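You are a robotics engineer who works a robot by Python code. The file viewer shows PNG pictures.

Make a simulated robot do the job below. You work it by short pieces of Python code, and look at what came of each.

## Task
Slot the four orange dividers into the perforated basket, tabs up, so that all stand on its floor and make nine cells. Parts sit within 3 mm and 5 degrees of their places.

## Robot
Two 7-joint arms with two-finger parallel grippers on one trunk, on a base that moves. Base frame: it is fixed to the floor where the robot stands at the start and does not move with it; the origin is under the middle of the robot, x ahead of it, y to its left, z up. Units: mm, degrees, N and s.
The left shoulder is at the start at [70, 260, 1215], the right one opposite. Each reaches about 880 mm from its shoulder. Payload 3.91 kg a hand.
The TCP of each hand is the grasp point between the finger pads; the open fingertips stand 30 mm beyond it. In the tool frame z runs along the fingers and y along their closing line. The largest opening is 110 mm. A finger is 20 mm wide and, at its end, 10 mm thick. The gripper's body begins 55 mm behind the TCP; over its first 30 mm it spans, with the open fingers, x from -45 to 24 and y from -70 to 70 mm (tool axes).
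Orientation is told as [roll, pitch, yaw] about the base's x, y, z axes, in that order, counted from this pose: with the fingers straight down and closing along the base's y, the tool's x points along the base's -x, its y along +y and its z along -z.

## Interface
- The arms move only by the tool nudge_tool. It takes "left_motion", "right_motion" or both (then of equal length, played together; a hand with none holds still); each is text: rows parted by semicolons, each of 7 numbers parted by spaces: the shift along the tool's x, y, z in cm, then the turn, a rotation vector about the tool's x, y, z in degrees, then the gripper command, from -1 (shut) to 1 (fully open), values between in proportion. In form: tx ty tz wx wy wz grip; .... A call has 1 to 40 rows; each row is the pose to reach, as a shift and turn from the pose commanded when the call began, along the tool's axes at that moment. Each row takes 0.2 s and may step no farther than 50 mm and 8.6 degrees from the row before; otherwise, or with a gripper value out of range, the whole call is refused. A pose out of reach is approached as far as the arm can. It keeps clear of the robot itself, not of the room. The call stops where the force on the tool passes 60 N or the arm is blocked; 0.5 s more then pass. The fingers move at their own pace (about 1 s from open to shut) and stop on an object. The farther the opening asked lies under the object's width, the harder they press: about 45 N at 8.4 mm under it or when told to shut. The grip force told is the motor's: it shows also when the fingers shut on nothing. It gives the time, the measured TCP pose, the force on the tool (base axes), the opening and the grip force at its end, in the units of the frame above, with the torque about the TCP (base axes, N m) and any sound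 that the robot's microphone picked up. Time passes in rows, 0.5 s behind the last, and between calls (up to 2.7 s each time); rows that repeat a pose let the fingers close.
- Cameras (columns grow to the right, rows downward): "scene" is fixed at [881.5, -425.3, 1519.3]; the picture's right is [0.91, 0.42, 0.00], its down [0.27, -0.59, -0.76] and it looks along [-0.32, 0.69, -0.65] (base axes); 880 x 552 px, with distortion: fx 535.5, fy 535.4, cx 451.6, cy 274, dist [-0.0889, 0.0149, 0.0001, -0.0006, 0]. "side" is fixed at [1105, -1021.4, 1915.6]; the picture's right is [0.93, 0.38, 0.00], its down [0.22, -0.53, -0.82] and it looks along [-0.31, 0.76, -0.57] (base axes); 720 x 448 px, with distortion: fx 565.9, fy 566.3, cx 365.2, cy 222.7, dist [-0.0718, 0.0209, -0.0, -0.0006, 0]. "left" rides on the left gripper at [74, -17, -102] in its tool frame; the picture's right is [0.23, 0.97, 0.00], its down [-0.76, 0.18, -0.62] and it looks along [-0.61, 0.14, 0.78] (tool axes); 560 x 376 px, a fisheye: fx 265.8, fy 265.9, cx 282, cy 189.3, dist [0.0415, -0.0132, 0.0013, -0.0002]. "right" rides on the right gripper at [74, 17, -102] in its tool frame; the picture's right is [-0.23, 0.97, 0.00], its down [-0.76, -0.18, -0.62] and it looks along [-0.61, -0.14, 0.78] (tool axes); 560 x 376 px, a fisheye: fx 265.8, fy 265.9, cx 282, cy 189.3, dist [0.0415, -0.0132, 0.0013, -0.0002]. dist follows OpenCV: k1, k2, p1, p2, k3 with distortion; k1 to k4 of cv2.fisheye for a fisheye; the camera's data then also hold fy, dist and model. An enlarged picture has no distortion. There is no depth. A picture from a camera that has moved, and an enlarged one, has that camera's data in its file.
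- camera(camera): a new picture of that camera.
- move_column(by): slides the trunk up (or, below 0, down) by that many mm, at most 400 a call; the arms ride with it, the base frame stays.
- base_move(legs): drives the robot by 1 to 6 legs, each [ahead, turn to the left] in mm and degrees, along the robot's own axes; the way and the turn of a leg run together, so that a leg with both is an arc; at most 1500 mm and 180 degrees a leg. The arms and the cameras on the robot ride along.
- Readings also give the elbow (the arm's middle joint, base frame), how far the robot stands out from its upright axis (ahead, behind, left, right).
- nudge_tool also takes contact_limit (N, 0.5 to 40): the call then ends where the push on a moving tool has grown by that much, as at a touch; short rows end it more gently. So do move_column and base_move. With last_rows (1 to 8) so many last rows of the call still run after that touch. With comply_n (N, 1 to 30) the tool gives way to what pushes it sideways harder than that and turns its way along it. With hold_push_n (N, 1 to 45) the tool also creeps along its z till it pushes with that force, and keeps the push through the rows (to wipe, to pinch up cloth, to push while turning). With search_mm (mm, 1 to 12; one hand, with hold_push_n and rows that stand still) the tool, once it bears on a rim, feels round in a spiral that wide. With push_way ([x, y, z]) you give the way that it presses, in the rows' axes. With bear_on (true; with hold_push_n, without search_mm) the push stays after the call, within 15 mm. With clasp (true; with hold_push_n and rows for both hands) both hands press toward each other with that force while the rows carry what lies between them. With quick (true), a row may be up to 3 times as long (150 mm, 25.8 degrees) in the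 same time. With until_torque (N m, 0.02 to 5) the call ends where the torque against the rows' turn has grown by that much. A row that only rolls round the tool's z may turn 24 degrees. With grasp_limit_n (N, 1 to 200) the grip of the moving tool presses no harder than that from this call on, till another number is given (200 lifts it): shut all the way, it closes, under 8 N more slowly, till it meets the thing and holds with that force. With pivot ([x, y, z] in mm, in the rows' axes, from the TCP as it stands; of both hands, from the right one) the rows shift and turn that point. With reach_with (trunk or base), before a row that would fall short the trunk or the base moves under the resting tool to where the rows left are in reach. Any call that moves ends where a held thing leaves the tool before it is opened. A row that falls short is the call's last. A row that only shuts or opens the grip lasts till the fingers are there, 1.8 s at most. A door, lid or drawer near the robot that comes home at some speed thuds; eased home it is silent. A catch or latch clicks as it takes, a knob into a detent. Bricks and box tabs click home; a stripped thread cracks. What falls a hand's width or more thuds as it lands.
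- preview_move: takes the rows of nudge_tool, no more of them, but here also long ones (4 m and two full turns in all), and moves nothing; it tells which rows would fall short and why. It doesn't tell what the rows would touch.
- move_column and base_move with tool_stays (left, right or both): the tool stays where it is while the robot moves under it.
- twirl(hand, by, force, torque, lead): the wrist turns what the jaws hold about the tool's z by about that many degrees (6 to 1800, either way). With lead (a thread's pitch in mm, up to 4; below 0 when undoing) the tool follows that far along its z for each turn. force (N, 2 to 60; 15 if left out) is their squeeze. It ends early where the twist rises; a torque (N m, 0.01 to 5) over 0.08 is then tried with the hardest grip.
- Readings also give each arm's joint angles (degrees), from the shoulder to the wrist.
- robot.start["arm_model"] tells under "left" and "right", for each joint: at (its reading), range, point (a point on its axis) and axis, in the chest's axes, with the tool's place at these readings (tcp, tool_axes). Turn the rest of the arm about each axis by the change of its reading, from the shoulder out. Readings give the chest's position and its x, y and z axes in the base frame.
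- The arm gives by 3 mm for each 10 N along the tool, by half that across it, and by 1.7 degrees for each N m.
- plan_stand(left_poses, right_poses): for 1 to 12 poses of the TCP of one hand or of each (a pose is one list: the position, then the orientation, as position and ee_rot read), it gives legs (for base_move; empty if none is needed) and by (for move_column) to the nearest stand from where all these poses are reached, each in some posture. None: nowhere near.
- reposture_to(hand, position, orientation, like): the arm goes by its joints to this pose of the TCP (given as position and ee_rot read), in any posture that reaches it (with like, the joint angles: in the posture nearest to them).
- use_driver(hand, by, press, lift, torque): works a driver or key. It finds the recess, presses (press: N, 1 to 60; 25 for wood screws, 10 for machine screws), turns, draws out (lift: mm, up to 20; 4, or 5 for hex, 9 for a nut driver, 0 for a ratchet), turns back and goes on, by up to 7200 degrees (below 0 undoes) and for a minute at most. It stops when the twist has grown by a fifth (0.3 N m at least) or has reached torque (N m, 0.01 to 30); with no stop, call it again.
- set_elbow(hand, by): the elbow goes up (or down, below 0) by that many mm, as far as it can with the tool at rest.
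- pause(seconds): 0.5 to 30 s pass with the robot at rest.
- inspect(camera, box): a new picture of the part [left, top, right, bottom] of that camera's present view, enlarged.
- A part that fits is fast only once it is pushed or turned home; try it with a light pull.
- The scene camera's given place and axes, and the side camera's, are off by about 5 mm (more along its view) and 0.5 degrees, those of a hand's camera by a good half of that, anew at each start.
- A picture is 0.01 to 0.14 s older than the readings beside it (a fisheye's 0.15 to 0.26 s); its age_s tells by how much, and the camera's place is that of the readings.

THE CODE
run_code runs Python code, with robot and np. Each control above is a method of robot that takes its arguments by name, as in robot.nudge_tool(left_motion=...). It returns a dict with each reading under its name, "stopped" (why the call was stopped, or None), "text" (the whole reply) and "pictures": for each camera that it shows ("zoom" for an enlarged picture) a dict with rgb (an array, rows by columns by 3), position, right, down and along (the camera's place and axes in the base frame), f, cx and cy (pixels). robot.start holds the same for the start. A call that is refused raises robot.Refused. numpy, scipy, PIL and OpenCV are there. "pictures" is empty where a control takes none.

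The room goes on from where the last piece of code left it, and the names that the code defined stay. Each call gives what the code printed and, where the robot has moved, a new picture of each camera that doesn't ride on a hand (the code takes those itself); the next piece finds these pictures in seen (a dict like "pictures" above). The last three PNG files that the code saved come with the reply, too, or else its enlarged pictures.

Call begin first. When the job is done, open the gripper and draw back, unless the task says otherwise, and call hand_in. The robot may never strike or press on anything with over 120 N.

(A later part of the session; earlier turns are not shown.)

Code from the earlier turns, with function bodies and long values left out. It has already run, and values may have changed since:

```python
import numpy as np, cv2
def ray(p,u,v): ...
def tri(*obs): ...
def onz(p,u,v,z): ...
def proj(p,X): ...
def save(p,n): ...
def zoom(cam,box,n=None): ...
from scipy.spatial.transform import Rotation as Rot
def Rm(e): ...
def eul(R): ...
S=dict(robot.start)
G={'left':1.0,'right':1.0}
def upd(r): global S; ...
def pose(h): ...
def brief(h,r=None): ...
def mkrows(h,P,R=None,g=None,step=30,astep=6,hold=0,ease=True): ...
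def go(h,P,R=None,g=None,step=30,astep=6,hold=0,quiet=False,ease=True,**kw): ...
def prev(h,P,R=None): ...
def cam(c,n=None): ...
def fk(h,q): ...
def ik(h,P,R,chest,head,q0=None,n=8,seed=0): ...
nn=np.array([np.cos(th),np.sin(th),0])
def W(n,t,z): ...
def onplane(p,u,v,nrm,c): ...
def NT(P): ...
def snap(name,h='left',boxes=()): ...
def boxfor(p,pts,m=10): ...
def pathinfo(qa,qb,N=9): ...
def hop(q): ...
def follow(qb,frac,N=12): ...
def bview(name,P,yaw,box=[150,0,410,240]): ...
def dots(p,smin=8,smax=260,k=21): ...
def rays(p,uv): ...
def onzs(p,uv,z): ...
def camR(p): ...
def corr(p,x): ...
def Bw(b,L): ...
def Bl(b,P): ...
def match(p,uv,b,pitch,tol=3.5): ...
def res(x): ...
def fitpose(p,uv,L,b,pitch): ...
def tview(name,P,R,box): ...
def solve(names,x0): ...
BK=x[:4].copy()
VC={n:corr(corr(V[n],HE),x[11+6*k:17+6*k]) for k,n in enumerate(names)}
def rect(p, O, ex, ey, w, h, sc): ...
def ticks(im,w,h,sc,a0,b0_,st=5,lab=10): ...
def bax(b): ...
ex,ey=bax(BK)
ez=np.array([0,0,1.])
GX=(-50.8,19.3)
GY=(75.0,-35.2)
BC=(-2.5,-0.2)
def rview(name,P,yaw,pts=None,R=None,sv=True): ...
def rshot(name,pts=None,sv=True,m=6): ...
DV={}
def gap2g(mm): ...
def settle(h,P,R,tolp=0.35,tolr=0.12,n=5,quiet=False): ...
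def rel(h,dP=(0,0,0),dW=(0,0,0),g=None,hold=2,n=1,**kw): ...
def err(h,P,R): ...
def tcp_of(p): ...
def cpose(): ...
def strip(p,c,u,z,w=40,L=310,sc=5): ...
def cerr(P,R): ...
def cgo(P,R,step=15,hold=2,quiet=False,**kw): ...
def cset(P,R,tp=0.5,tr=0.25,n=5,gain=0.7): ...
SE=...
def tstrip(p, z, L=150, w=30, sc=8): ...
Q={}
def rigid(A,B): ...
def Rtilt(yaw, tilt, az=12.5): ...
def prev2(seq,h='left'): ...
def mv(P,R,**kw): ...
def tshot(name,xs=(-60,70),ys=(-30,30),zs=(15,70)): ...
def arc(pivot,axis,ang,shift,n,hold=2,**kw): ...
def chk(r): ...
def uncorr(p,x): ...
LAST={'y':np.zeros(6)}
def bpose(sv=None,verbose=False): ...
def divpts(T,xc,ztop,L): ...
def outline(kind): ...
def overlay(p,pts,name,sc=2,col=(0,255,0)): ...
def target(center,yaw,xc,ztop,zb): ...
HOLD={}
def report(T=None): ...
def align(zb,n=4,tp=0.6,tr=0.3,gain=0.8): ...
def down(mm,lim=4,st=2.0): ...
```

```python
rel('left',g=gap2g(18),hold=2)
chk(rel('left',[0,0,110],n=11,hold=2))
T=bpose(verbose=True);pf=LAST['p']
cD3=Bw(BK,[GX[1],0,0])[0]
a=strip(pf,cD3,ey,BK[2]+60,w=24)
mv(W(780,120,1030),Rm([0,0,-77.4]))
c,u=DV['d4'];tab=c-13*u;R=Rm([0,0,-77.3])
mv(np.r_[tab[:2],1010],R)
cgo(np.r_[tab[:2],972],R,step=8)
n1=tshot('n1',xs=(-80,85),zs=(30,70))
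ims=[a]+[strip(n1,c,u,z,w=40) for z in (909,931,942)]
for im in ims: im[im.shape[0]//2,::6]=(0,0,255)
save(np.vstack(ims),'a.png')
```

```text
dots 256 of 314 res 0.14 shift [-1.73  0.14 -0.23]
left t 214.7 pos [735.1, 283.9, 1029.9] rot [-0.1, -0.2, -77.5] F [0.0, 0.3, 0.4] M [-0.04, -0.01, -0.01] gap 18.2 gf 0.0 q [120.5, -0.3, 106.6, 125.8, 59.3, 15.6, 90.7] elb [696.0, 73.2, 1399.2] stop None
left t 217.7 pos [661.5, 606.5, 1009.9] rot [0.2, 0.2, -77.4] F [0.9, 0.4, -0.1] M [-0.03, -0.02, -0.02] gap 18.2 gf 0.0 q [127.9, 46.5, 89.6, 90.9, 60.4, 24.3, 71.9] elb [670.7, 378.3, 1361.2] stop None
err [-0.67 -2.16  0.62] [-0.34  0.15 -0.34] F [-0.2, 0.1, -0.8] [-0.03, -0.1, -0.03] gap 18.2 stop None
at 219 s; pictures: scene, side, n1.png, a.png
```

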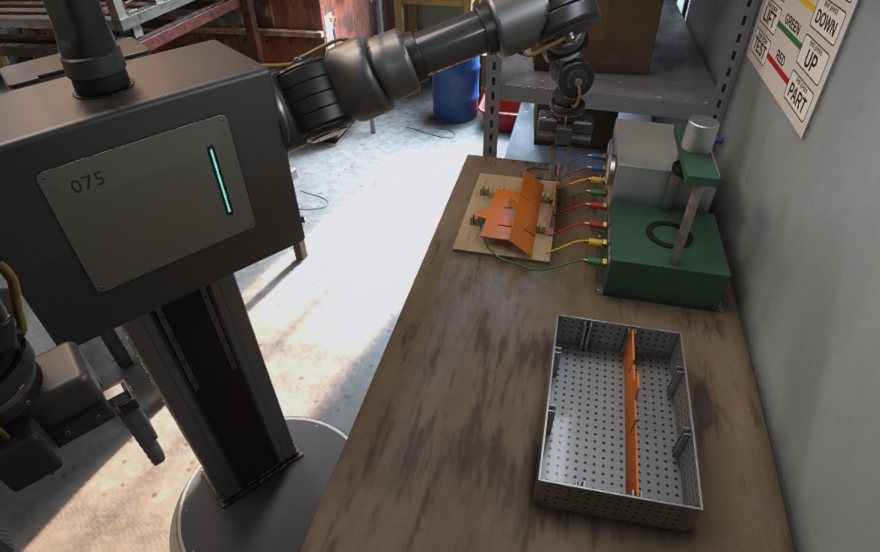

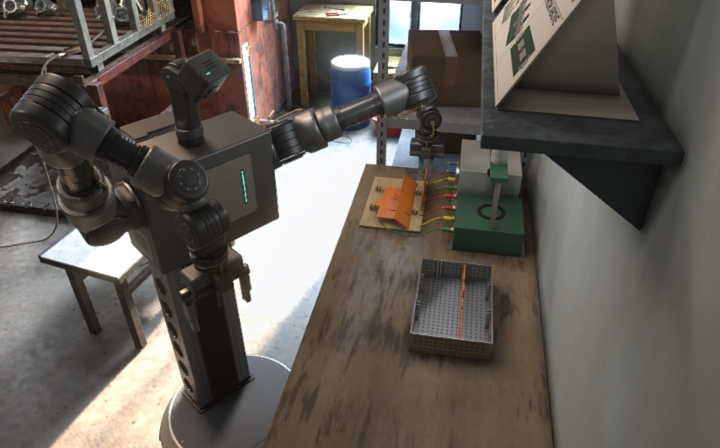

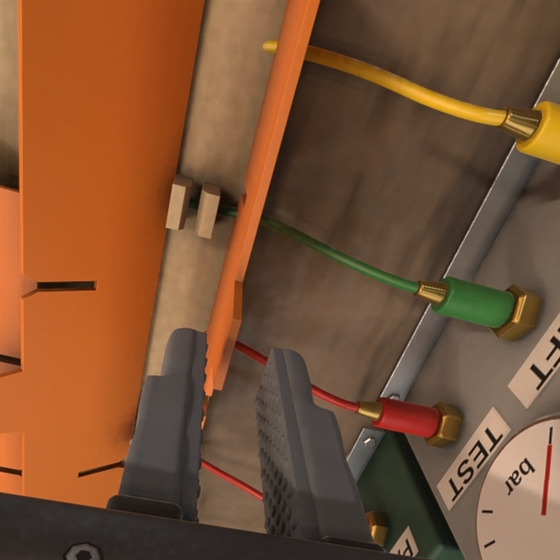

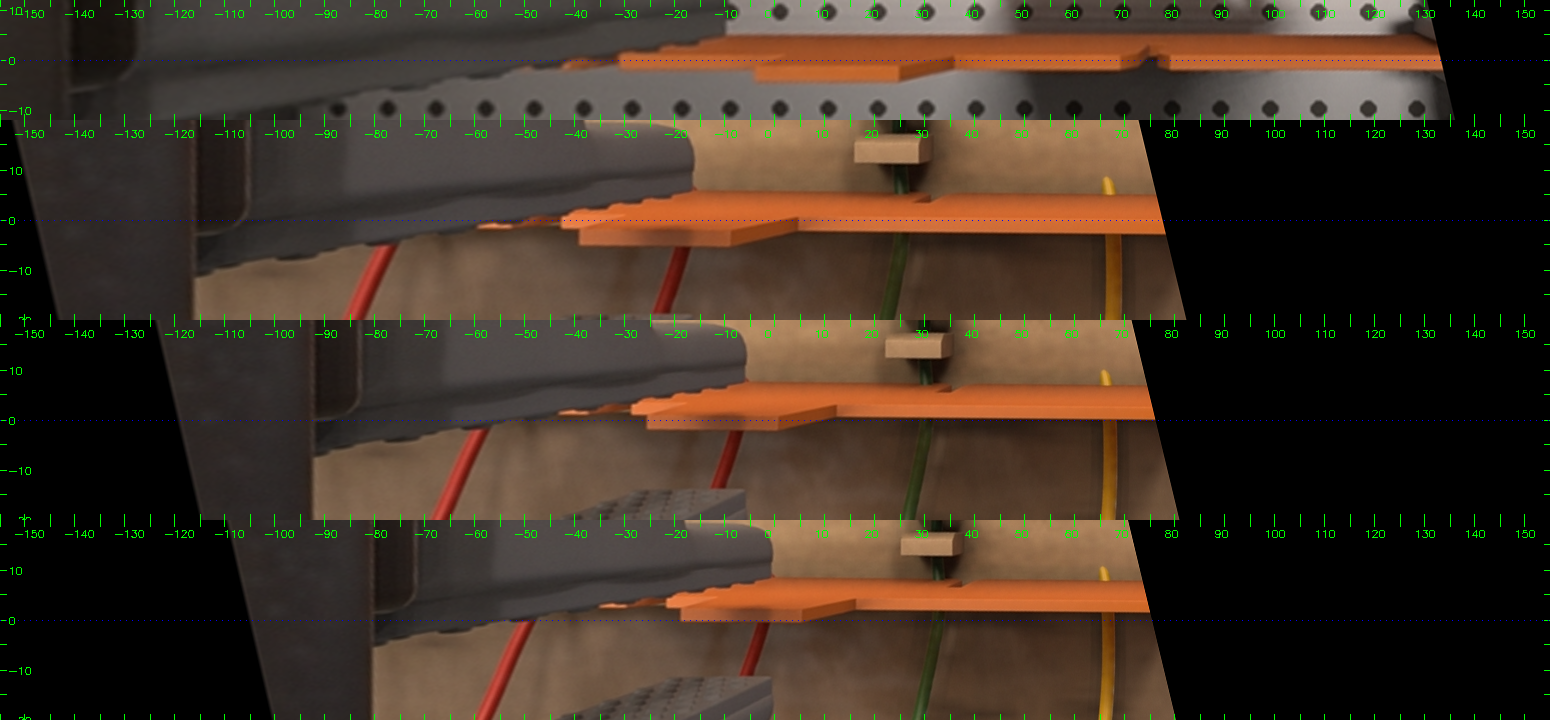

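```python
v=np.cross(ez,u);tab=c-12.4*u-0.6*v;R=Rm([0,0,-77.85])
cset(np.r_[tab[:2],968],R,tp=0.8,tr=0.35,n=3)
p,_=cpose();chk(rel('left',[0,0,914-p[2]],n=12,contact_limit=3));print(cerr(np.r_[tab[:2],914],R))
n2=tshot('n2',zs=(-20,30))
save(np.vstack([tstrip(n2,z,w=30) for z in (-17,5)]),'a.png')
```

```text
cset 3 [-1.09  0.5  -0.31] [-0.22  0.13  0.02]
(array([0.44615483, 0.7141084 , 0.12740341]), array([-0.27368525,  0.17498223,  0.03533215]))
at 225 s; pictures: scene, side, n2.png, a.png
```

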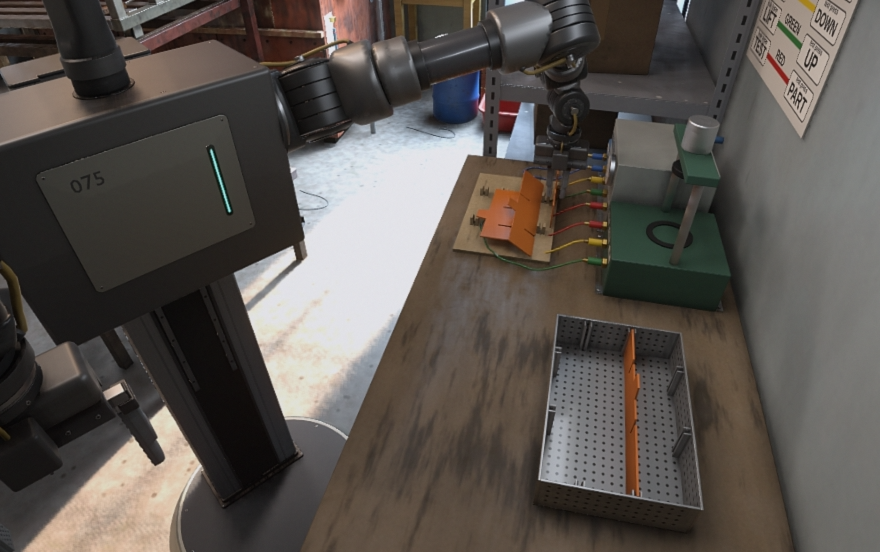

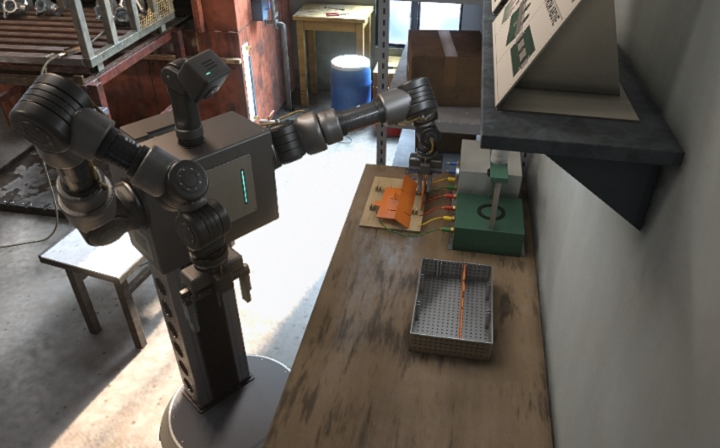

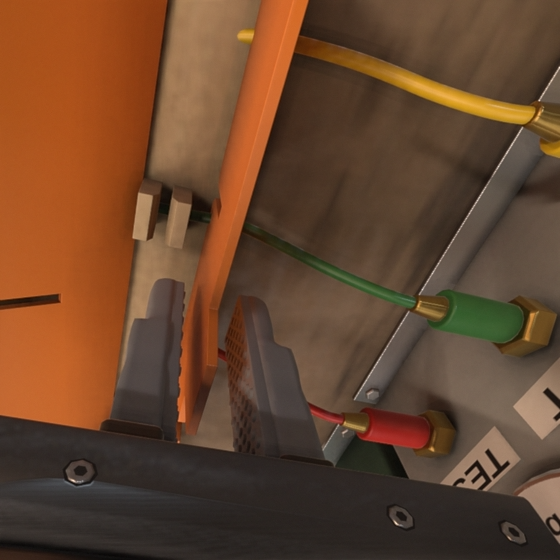

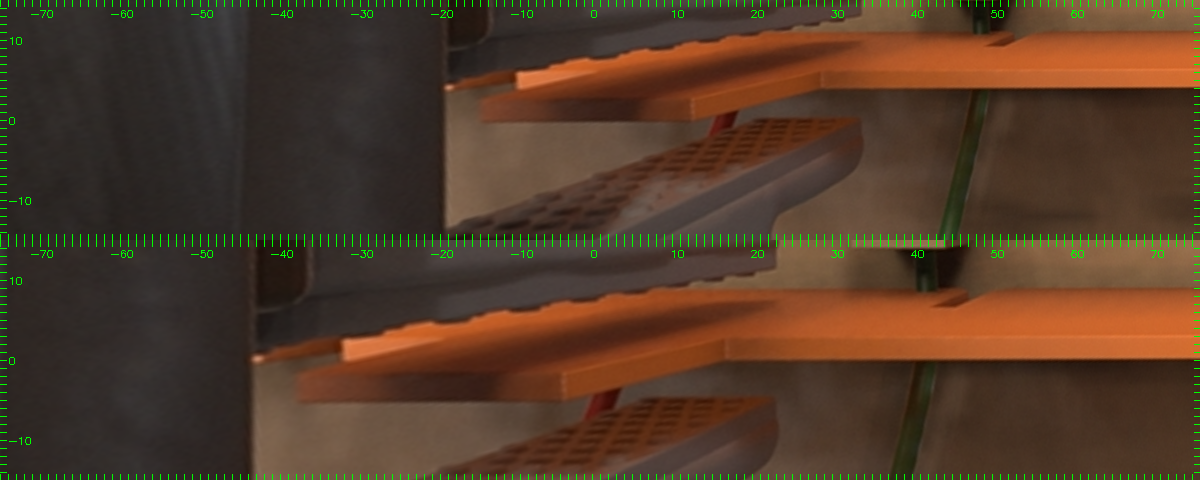

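```python
rel('left',-1.3*nn,n=2,hold=1)
rel('left',g=gap2g(9),hold=1)
rel('left',g=-1,hold=3);brief('left')
chk(rel('left',[0,0,30],n=8,hold=2));brief('left')
n3_=tshot('n3',xs=(-30,80),ys=(-20,20),zs=(-20,65))
save(np.vstack([tstrip(n3_,z,w=20,L=200,sc=7) for z in (-17,5,35,65)]),'a.png')
```

```text
left t 228.6 pos [660.5, 604.2, 913.5] rot [0.2, 0.3, -78.0] F [0.0, -1.9, 1.4] M [0.02, 0.05, 0.02] gap 2.2 gf 45.5 q [117.3, 52.6, 105.0, 89.0, 52.8, 16.5, 70.5] elb [675.6, 395.8, 1302.8] stop None
left t 230.7 pos [661.2, 605.4, 941.5] rot [0.2, 0.2, -78.0] F [0.5, -0.5, -0.6] M [0.05, -0.05, -0.01] gap 2.2 gf 45.1 q [120.5, 50.7, 100.1, 90.0, 55.3, 18.5, 70.6] elb [677.5, 390.8, 1322.1] stop None
at 231 s; pictures: scene, side, n3.png, a.png
```

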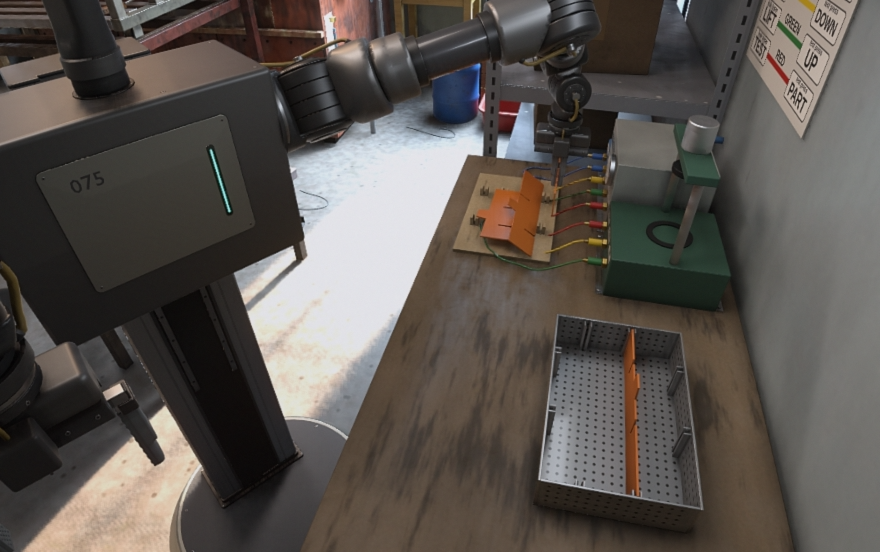

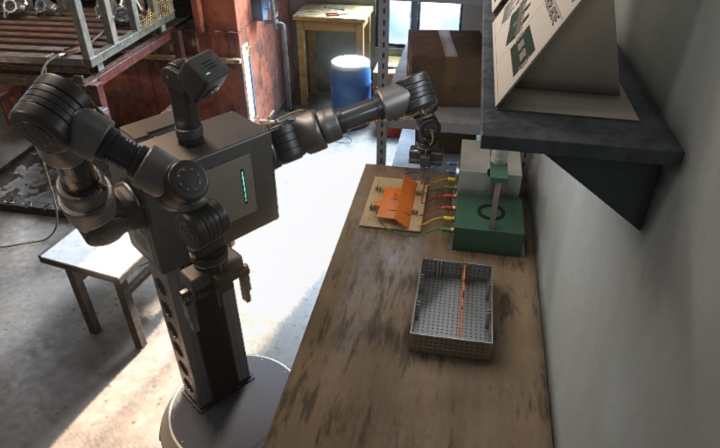

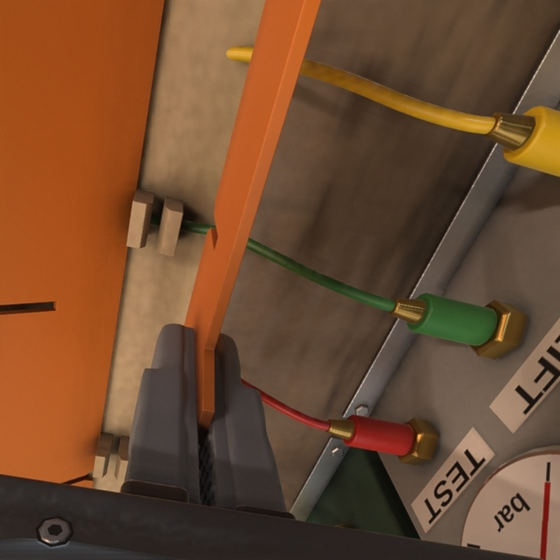

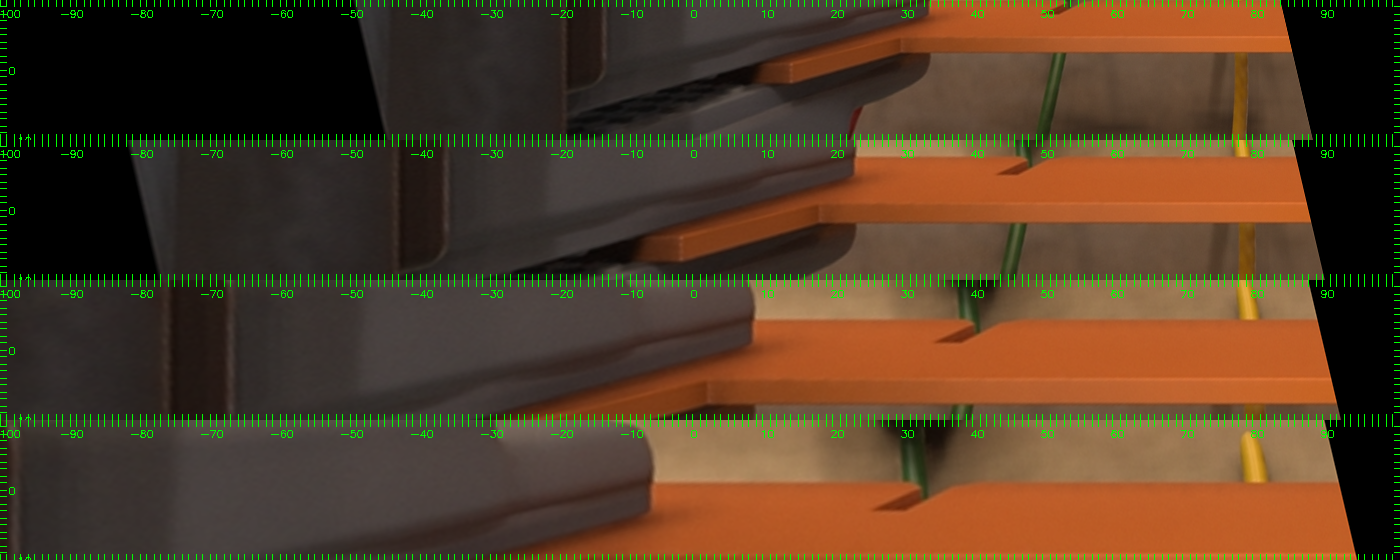

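```python
HOLD.update(c=(BC[0],GY[0]),yaw=BK[3]-180,xc=14.0,zt=5,L=190)
mv(W(777,170,945),Rm([0,0,-77.9]),step=13)
mv(W(790,90,1010),Rm([0,0,-85]),step=13,astep=4)
P,R=target(HOLD['c'],HOLD['yaw'],HOLD['xc'],HOLD['zt'],95)
mv(P,R,step=10,astep=4,hold=2)
T=report();save(LAST['p'],'l.png')
zs2=corr(zoom('scene',[545,280,705,400]),SE)
dp=divpts(T,HOLD['xc'],5,190);overlay(zs2,np.vstack([dp+ey*1.5,dp-ey*1.5]),'s.png',1)
```

```text
left t 235.9 pos [724.4, 334.7, 945.4] rot [-0.1, -0.5, -77.9] F [0.1, 0.1, -0.5] M [-0.01, -0.02, 0.04] gap 2.2 gf 45.2 q [116.0, 13.4, 116.9, 122.9, 49.6, 5.2, 83.5] elb [732.7, 150.6, 1360.8] stop None
left t 238.5 pos [751.5, 256.8, 1009.7] rot [-0.2, 0.3, -84.7] F [0.0, 1.1, 0.1] M [0.01, -0.01, 0.0] gap 2.2 gf 44.7 q [122.8, -1.3, 116.8, 124.0, 50.9, 14.2, 88.9] elb [687.3, 67.5, 1411.2] stop None
left t 243.6 pos [876.3, 160.8, 1006.7] rot [0.1, 0.4, -168.1] F [0.6, 0.4, -0.9] M [-0.03, 0.0, 0.02] gap 2.2 gf 45.5 q [115.4, -6.6, 121.3, 95.5, 59.6, 22.3, 37.4] elb [695.5, 24.5, 1363.0] stop None
bottom ends [90.8 76.5 97.3] [-99.2  76.8  96.3] top-bottom [-0.3  0. ] F [0.37, 0.14, -1.2] M [-0.03, 0.0, 0.02] gap 2.2
at 244 s; pictures: scene, side, l.png, s.png
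```

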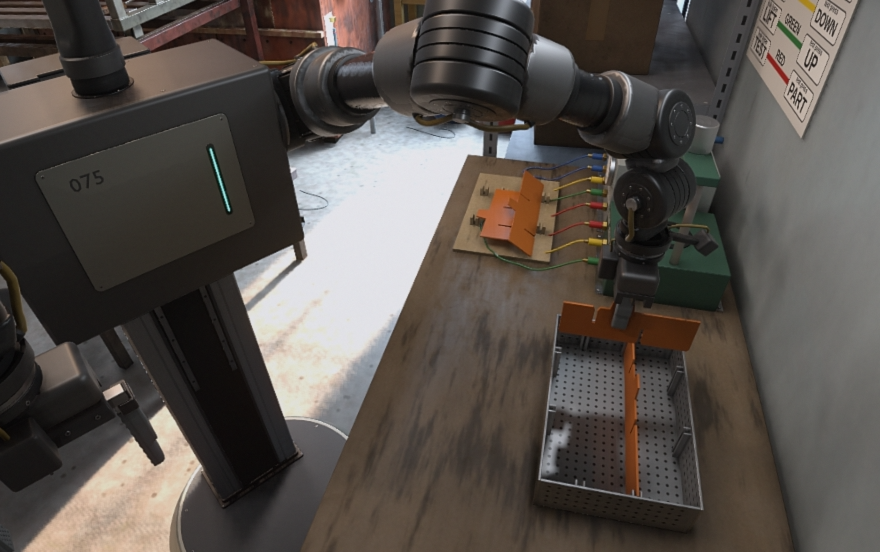

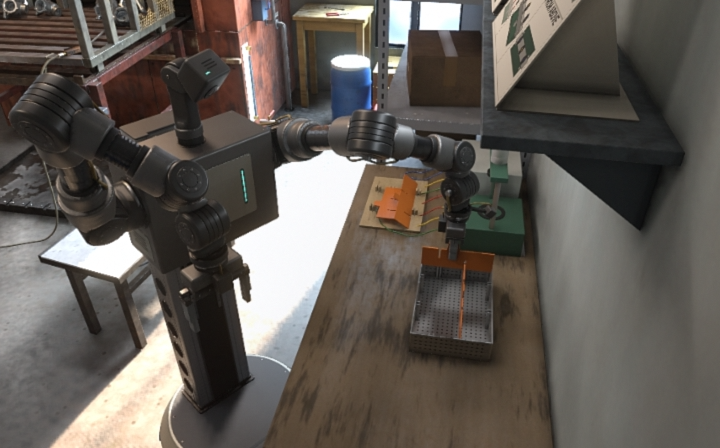

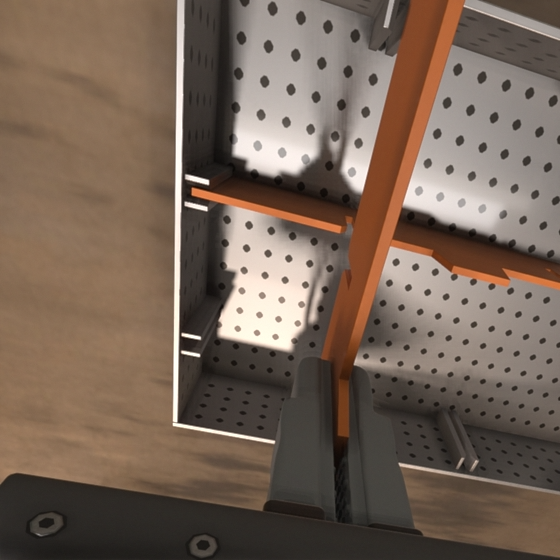

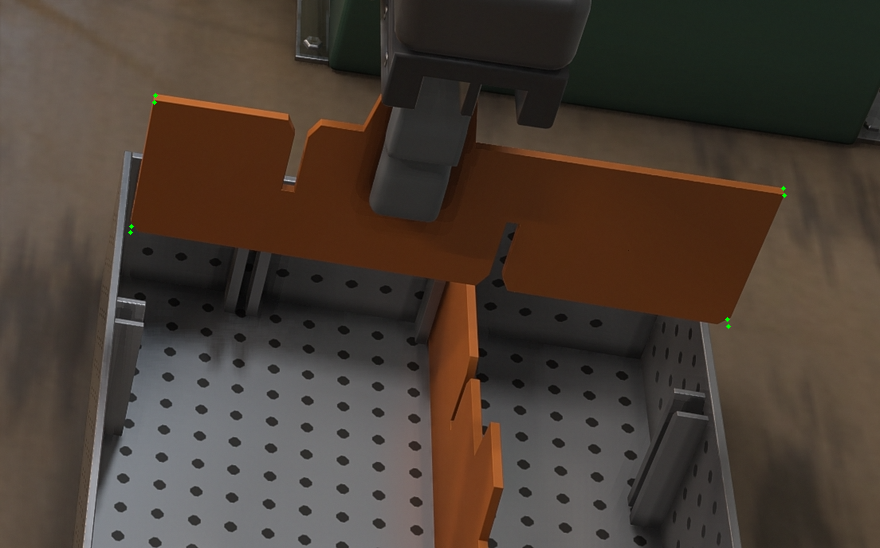

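```python
HOLD['c']=(-2.3,GY[0])
T=align(67,n=5)
T=down(22)
zoom('scene',[545,300,705,420],'s.png')
```

```text
bottom ends [90.8 76.5 97.3] [-99.2  76.8  96.3] top-bottom [-0.3  0.1] F [0.37, 0.14, -1.2] M [-0.03, 0.0, 0.02] gap 2.2
bottom ends [92.5 74.9 67.8] [-97.5  74.9  67.3] top-bottom [-0.2 -0.4] F [-0.41, -0.06, -0.32] M [-0.02, -0.03, 0.01] gap 2.2
bottom ends [92.5 75.4 65.6] [-97.5  75.4  66.5] top-bottom [0.3 0.3] F [-0.09, 0.24, -0.14] M [0.05, 0.0, -0.01] gap 2.2
stop: None
bottom ends [92.4 74.7 43.6] [-97.6  74.8  44.4] top-bottom [0.3 0.2] F [0.22, 0.04, -0.24] M [-0.04, 0.01, 0.0] gap 2.2
at 250 s; pictures: scene, side, s.png
```

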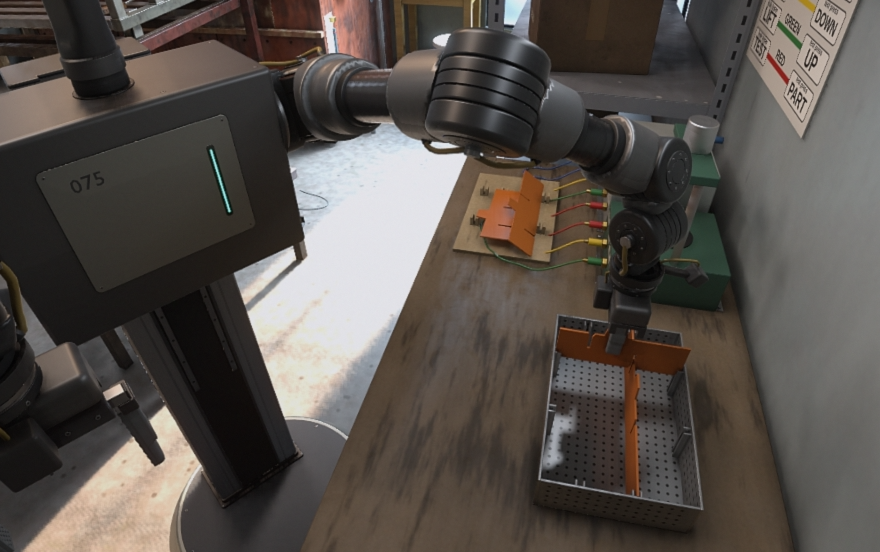

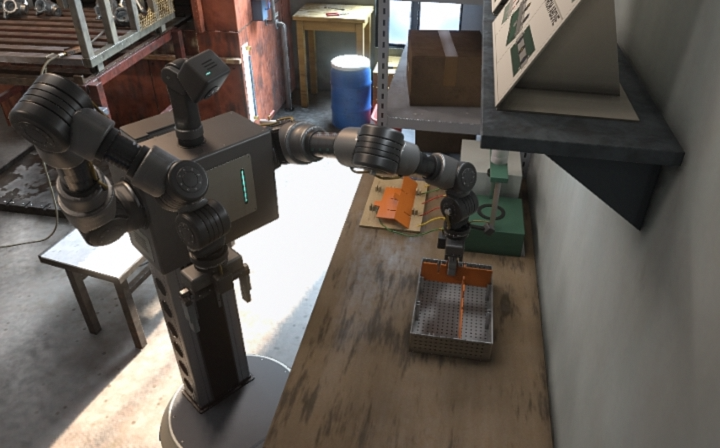

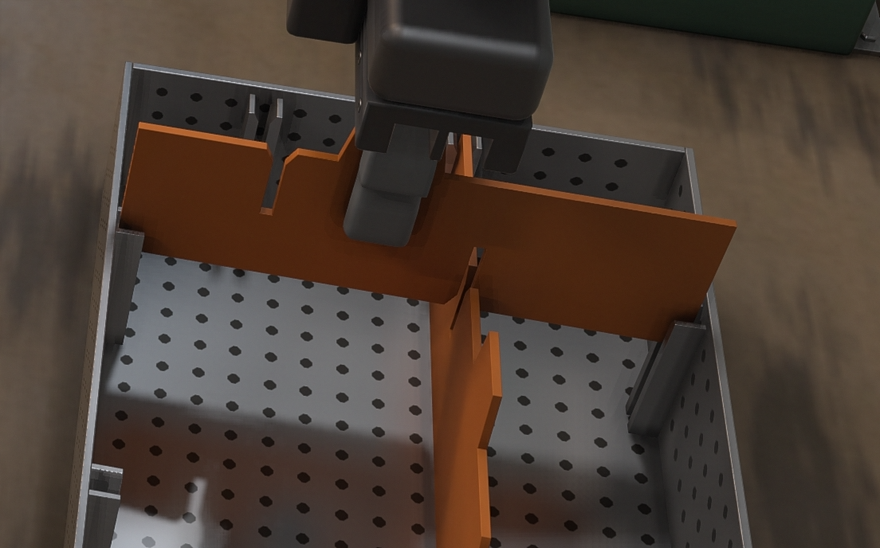

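```python
T=down(20,4,1.5)
if not S['stopped']: T=down(18,4,2)
if not S['stopped']: T=down(8,4,0.8)
zoom('scene',[545,300,705,420],'s.png')
```

```text
stop: None
bottom ends [91.9 74.9 24.5] [-98.1  74.9  25.3] top-bottom [0.3 0.2] F [-0.47, 0.04, -0.22] M [-0.01, 0.0, 0.0] gap 2.2
stop: None
bottom ends [92.1 75.2  5.9] [-97.9  75.2   6.9] top-bottom [0.3 0.2] F [-0.12, 0.12, -0.12] M [0.01, 0.05, 0.02] gap 2.2
stop: None
bottom ends [92.7 74.8 -0.4] [-97.3  74.8  -0.8] top-bottom [-0.1  0.2] F [-0.68, 0.01, 2.01] M [0.06, -0.21, 0.02] gap 2.2
at 259 s; pictures: scene, side, s.png
```

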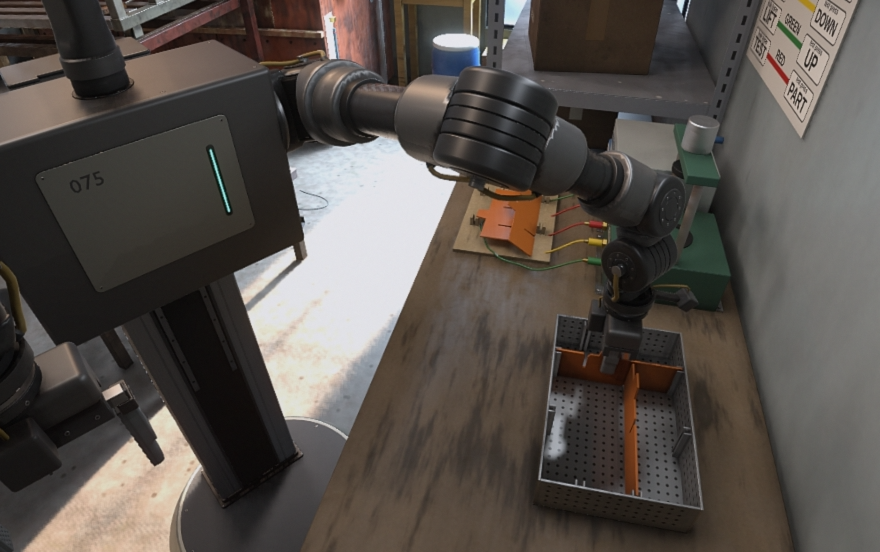

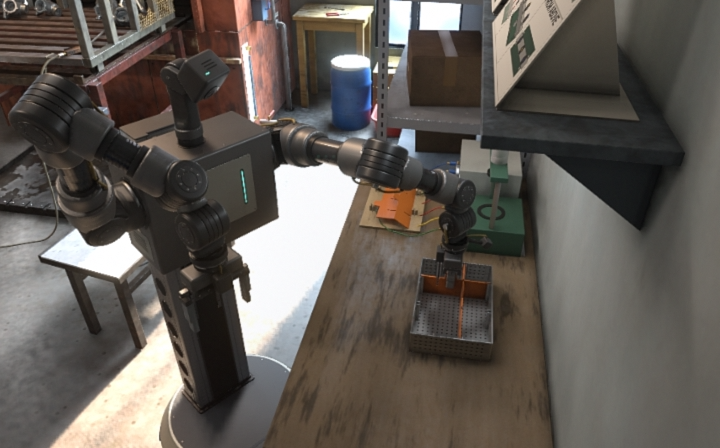

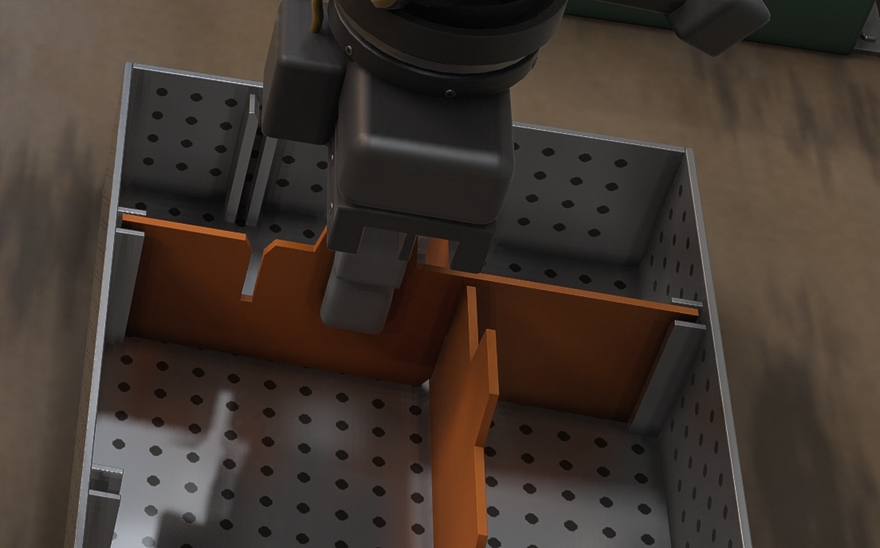

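```python
rel('left',g=gap2g(18),hold=2)
chk(rel('left',[0,0,110],n=11,hold=0))
mv(W(780,130,1050),Rm([0,0,-150]),g=gap2g(100))
RP=[W(n_,t_,z_) for n_ in (600,760) for t_ in (250,550) for z_ in (847,905)]
rview('p1',W(740,400,1030),-167.5)
rview('p2',W(680,470,1040),-77.5)
mv(W(740,200,1050),Rm([0,0,-90]))
r=chk(upd(robot.base_move(legs=[[0,17.3]],contact_limit=15)));brief('left');print(S['robot x, y, heading'],NT(S['left_position']))
chest=np.array(S['chest position']);head=np.degrees(np.arctan2(S['chest axes'][0][1],S['chest axes'][0][0]))
zs3=corr(zoom('scene',[455,160,565,270],'s.png'),SE);VC['s3']=zs3
```

```text
left t 265.4 pos [734.8, 295.2, 1049.8] rot [0.0, -0.1, -150.6] F [0.0, -0.8, 0.4] M [0.02, 0.04, 0.0] gap 99.9 gf 0.1 q [123.3, 0.4, 105.0, 125.3, 58.3, 18.8, 16.4] elb [686.4, 77.0, 1420.3] stop None
left t 268.7 pos [634.2, 551.2, 1030.1] rot [0.2, -0.3, -167.1] F [-0.5, -0.6, 0.3] M [0.0, -0.01, -0.01] gap 99.9 gf 0.1 q [129.4, 38.6, 87.0, 106.9, 58.5, 22.0, -26.2] elb [678.1, 331.1, 1393.9] stop None
left t 273.0 pos [561.6, 604.2, 1040.2] rot [0.0, 0.1, -77.6] F [0.6, -0.6, 0.1] M [-0.01, 0.01, 0.02] gap 99.9 gf 0.2 q [146.2, 45.4, 77.4, 104.8, 48.7, 26.5, 50.9] elb [615.8, 390.6, 1423.1] stop None
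left t 275.8 pos [679.5, 356.4, 1048.2] rot [0.1, 0.1, -89.9] F [0.2, 0.5, 0.6] M [-0.01, -0.02, -0.01] gap 99.9 gf 0.2 q [131.4, 10.5, 103.3, 130.8, 47.5, 17.5, 60.3] elb [677.7, 157.7, 1452.7] stop None
left t 278.7 pos [544.0, 477.3, 1049.1] rot [0.1, -0.1, -72.7] F [-0.7, 0.3, 0.6] M [0.01, 0.01, -0.03] gap 99.9 gf 0.0 q [131.4, 10.5, 103.3, 130.7, 47.6, 17.5, 60.3] elb [601.0, 286.7, 1453.0] stop None
[209.8, -31.8, -6.5] [ 634.4  348.2 1049.1]
at 279 s; pictures: scene, side, p1.png, p2.png, s.png
```

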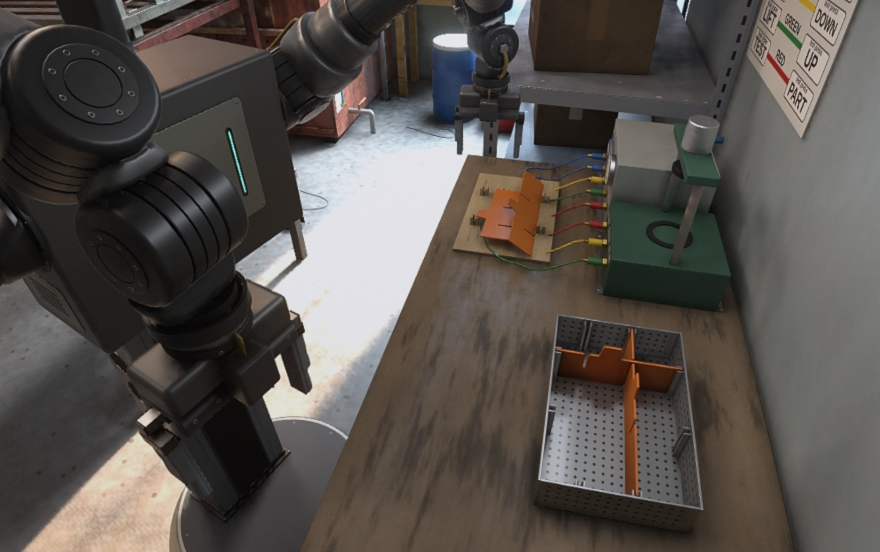

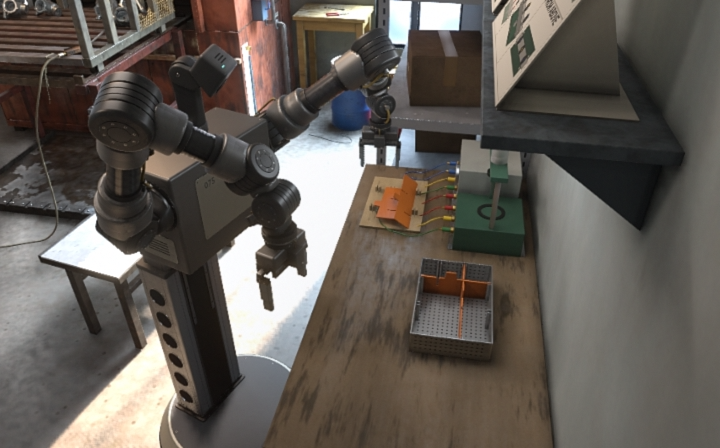

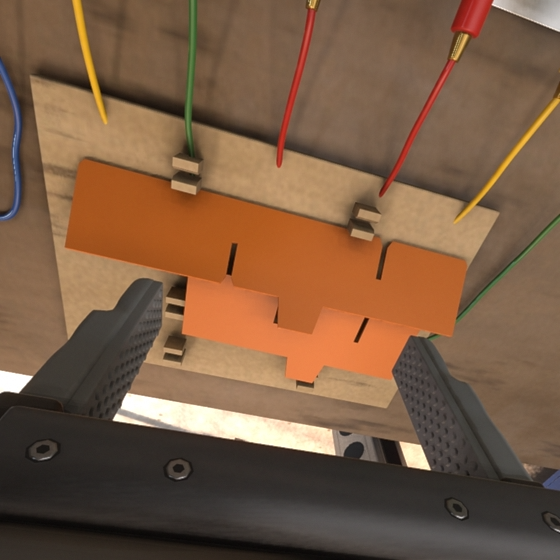

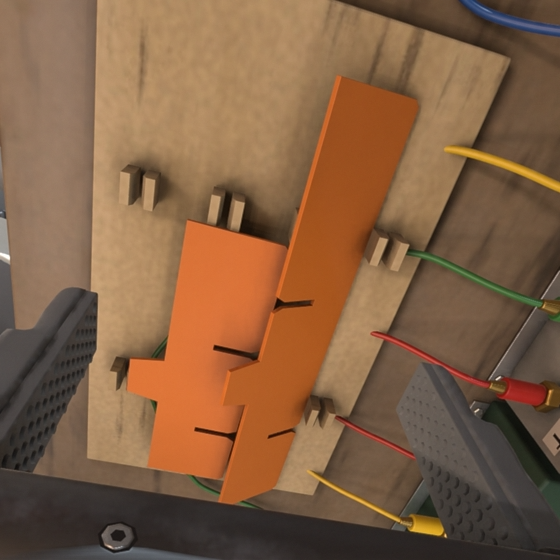

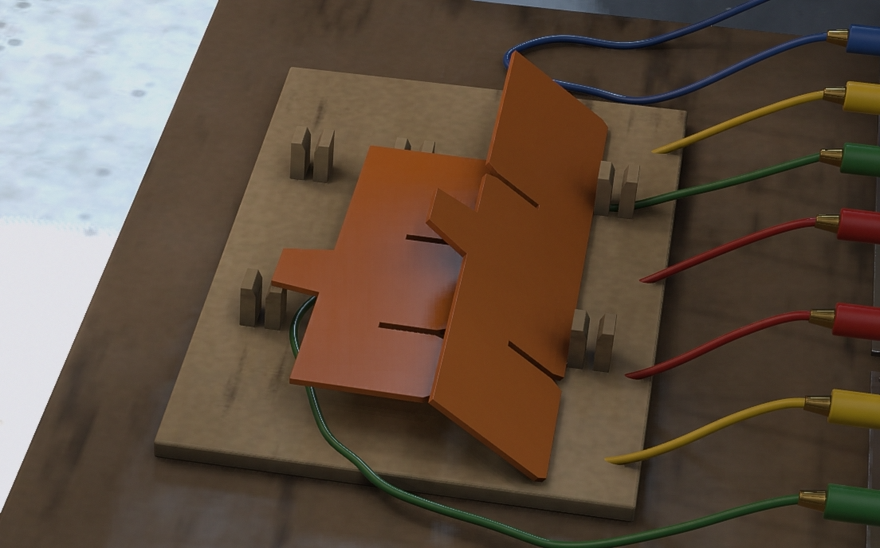

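```python
for k,o in {'2 topfar':[('p1',66,245),('p2',339,76),('s3',515,52)],'2 topnear':[('p1',452,335),('p2',222,503),('s3',432,401)],
 '2 s1':[('p1',379,278),('p2',268,436),('s3',510,343)],'2 s2':[('p1',234,244),('p2',313,303),('s3',538,205)],
 '2 tabn':[('p1',312,333),('p2',225,404),('s3',429,220)],'2 tabf':[('p1',278,327),('p2',230,371),('s3',440,189)],
 '1 topnear':[('p2',148,467),('s3',290,379)],'1 topfar':[('p1',183,333),('p2',188,221),('s3',370,147)],
 '1 tabn':[('p1',316,383),('p2',126,391),('s3',272,281)],'1 tabf':[('p1',286,378),('p2',129,361),('s3',284,249)],
 '1 s1':[('p1',357,341),('p2',195,430),('s3',379,324)],'1 s2':[('p2',214,348),('s3',407,237)]}.items():
    X,e=tri(*[(VC[n],u_,v_) for n,u_,v_ in o]);Q[k]=X;print(k,NT(X),e)
R2,t2,e=rigid([(-145,0,0),(145,0,0),(-75,-30,0),(35,-30,0),(-33,22,0),(-7,22,0)],[Q['2 '+k] for k in('topnear','topfar','s1','s2','tabn','tabf')]);print(NT(t2),NT(R2.T*100),e)
R1,t1,e=rigid([(-95,0,0),(95,0,0),(-48.3,-30,0),(21.8,-30,0),(-26,22,0),(0,22,0)],[Q['1 '+k] for k in('topnear','topfar','s1','s2','tabn','tabf')]);print(NT(t1),NT(R1.T*100),e)
```

```text
2 topfar [700.3 544.1 884.6] [1.4, 0.3, 1.1]
2 topnear [699.4 256.7 883.8] [2.0, 2.5, 1.6]
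2 s1 [723.6 324.5 869.2] [0.8, 0.4, 0.6]
2 s2 [723.8 434.6 870.1] [0.0, 0.3, 0.3]
2 tabn [682.1 367.1 898.1] [0.7, 1.1, 1.4]
2 tabf [681.7 392.7 898.5] [0.2, 0.4, 0.4]
1 topnear [637.3 275.4 872.2] [0.4, 0.4]
1 topfar [642.3 465.  871.3] [0.6, 0.5, 0.9]
1 tabn [617.1 343.3 872. ] [1.9, 1.4, 1.1]
1 tabf [617.4 370.  872.6] [0.4, 0.4, 0.1]
1 s1 [668.4 321.3 872.5] [1.4, 0.2, 1.3]
1 s2 [669.8 391.7 872.5] [0.4, 0.4]
[699.7 399.9 885.6] [[  0.3 100.    0.2]
 [-82.6   0.1  56.3]
 [ 56.3  -0.4  82.6]] [2.3 1.5 1.  1.5 0.8 0.7]
[639.6 369.9 872.1] [[   2.2  100.    -0.4]
 [-100.     2.2   -0.5]
 [  -0.5    0.4  100. ]] [0.6 0.7 0.4 0.8 1.2 0.7]
at 279 s; pictures: none, as the robot has not moved
```

```python
al=np.radians(34.3);az=12.35
n3=np.array([np.cos(np.radians(az)),np.sin(np.radians(az)),0]);u3=np.cross(ez,n3)
up3=-n3*np.cos(al)+ez*np.sin(al);nr3=n3*np.sin(al)+ez*np.cos(al)
tabtop=W(681.05,379.9,897.06)+nr3*1.3
Rg=Rtilt(az-90,55.7,az)
G['left']=gap2g(12)
prev2([(W(660,390,1010),Rtilt(az-90,25,az)),(tabtop+up3*60+ez*15,Rg),(tabtop+up3*45,Rg),(tabtop+up3*12,Rg),(W(705,380,935),Rtilt(az-90,28,az)),(W(746,380,948),Rtilt(az-90,0,az))])
q=np.array(S['left_joint angles'])
for P,R in [(W(660,390,1010),Rtilt(az-90,25,az)),(tabtop+up3*60+ez*15,Rg),(tabtop+up3*45,Rg),(tabtop+up3*12,Rg)]:
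    o=ik('left',P,R,chest,head,q0=q,n=1)[0];q=o[2];print(o)
```

```text
every row is in reach
(np.float64(0.0), 11, array([136.,  29., 104., 133.,  56.,  -9.,  37.]), array([ 557.,  406., 1438.]))
(np.float64(0.1), 1, array([159.,  74.,  96., 140.,  83., -25., -24.]), array([ 381.,  586., 1284.]))
(np.float64(0.1), 5, array([154.,  77., 104., 135.,  79., -28., -22.]), array([ 384.,  589., 1265.]))
(np.float64(0.0), 12, array([150.,  77., 115., 130.,  72., -32., -15.]), array([ 391.,  588., 1257.]))
at 279 s; pictures: scene, side
```

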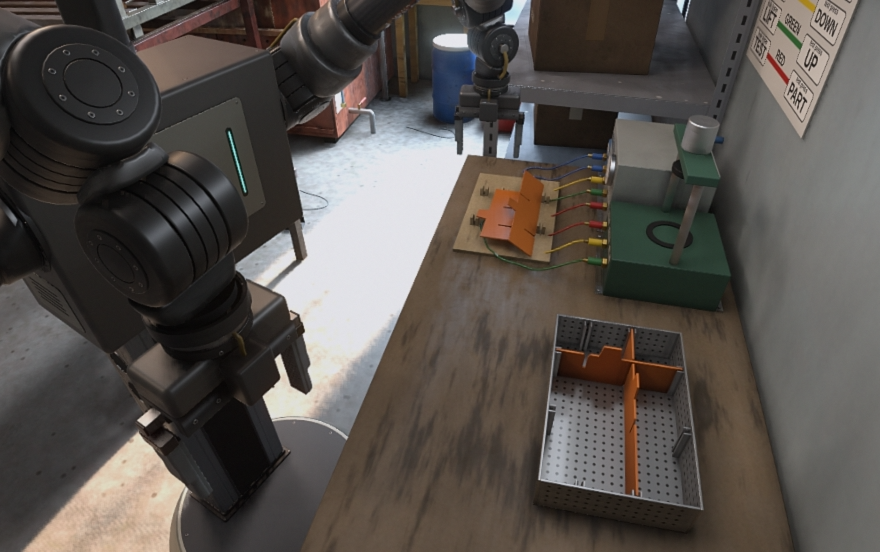

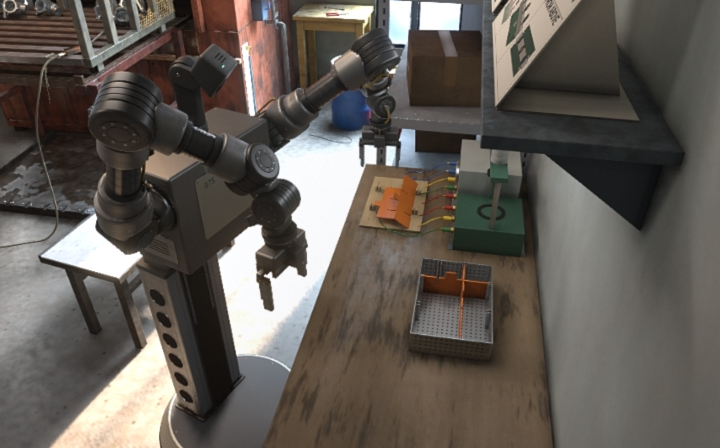

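```python
mv(W(670,390,1005),Rtilt(az-90,22,az))
mv(tabtop+up3*50+ez*12,Rg,step=14,astep=4)
cgo(tabtop+up3*42,Rg,step=6)
m1=tshot('m1')
save(np.vstack([tstrip(m1,z,w=30) for z in (30,42,64)]),'a.png')
zoom('scene',[450,160,560,260],'s.png')
```

```text
left t 280.9 pos [569.4, 525.2, 1004.5] rot [22.0, 0.4, -77.8] F [0.4, -0.3, 0.6] M [0.02, 0.01, 0.01] gap 11.3 gf 0.1 q [133.2, 27.2, 106.0, 130.5, 54.1, -7.4, 42.8] elb [571.3, 392.2, 1431.2] stop None
left t 283.6 pos [542.0, 509.9, 939.1] rot [55.6, -0.3, -77.5] F [-0.2, -0.7, -0.1] M [0.03, 0.02, -0.05] gap 11.3 gf 0.0 q [150.9, 73.9, 103.7, 137.5, 83.0, -26.4, -21.1] elb [392.4, 584.5, 1279.0] stop None
err [ 0.73 -0.15 -0.96] [-0.28  0.27 -0.31] F [-0.6, -0.4, -0.6] [0.06, 0.28, -0.32] gap 11.3 stop None
at 285 s; pictures: scene, side, m1.png, a.png, s.png
```

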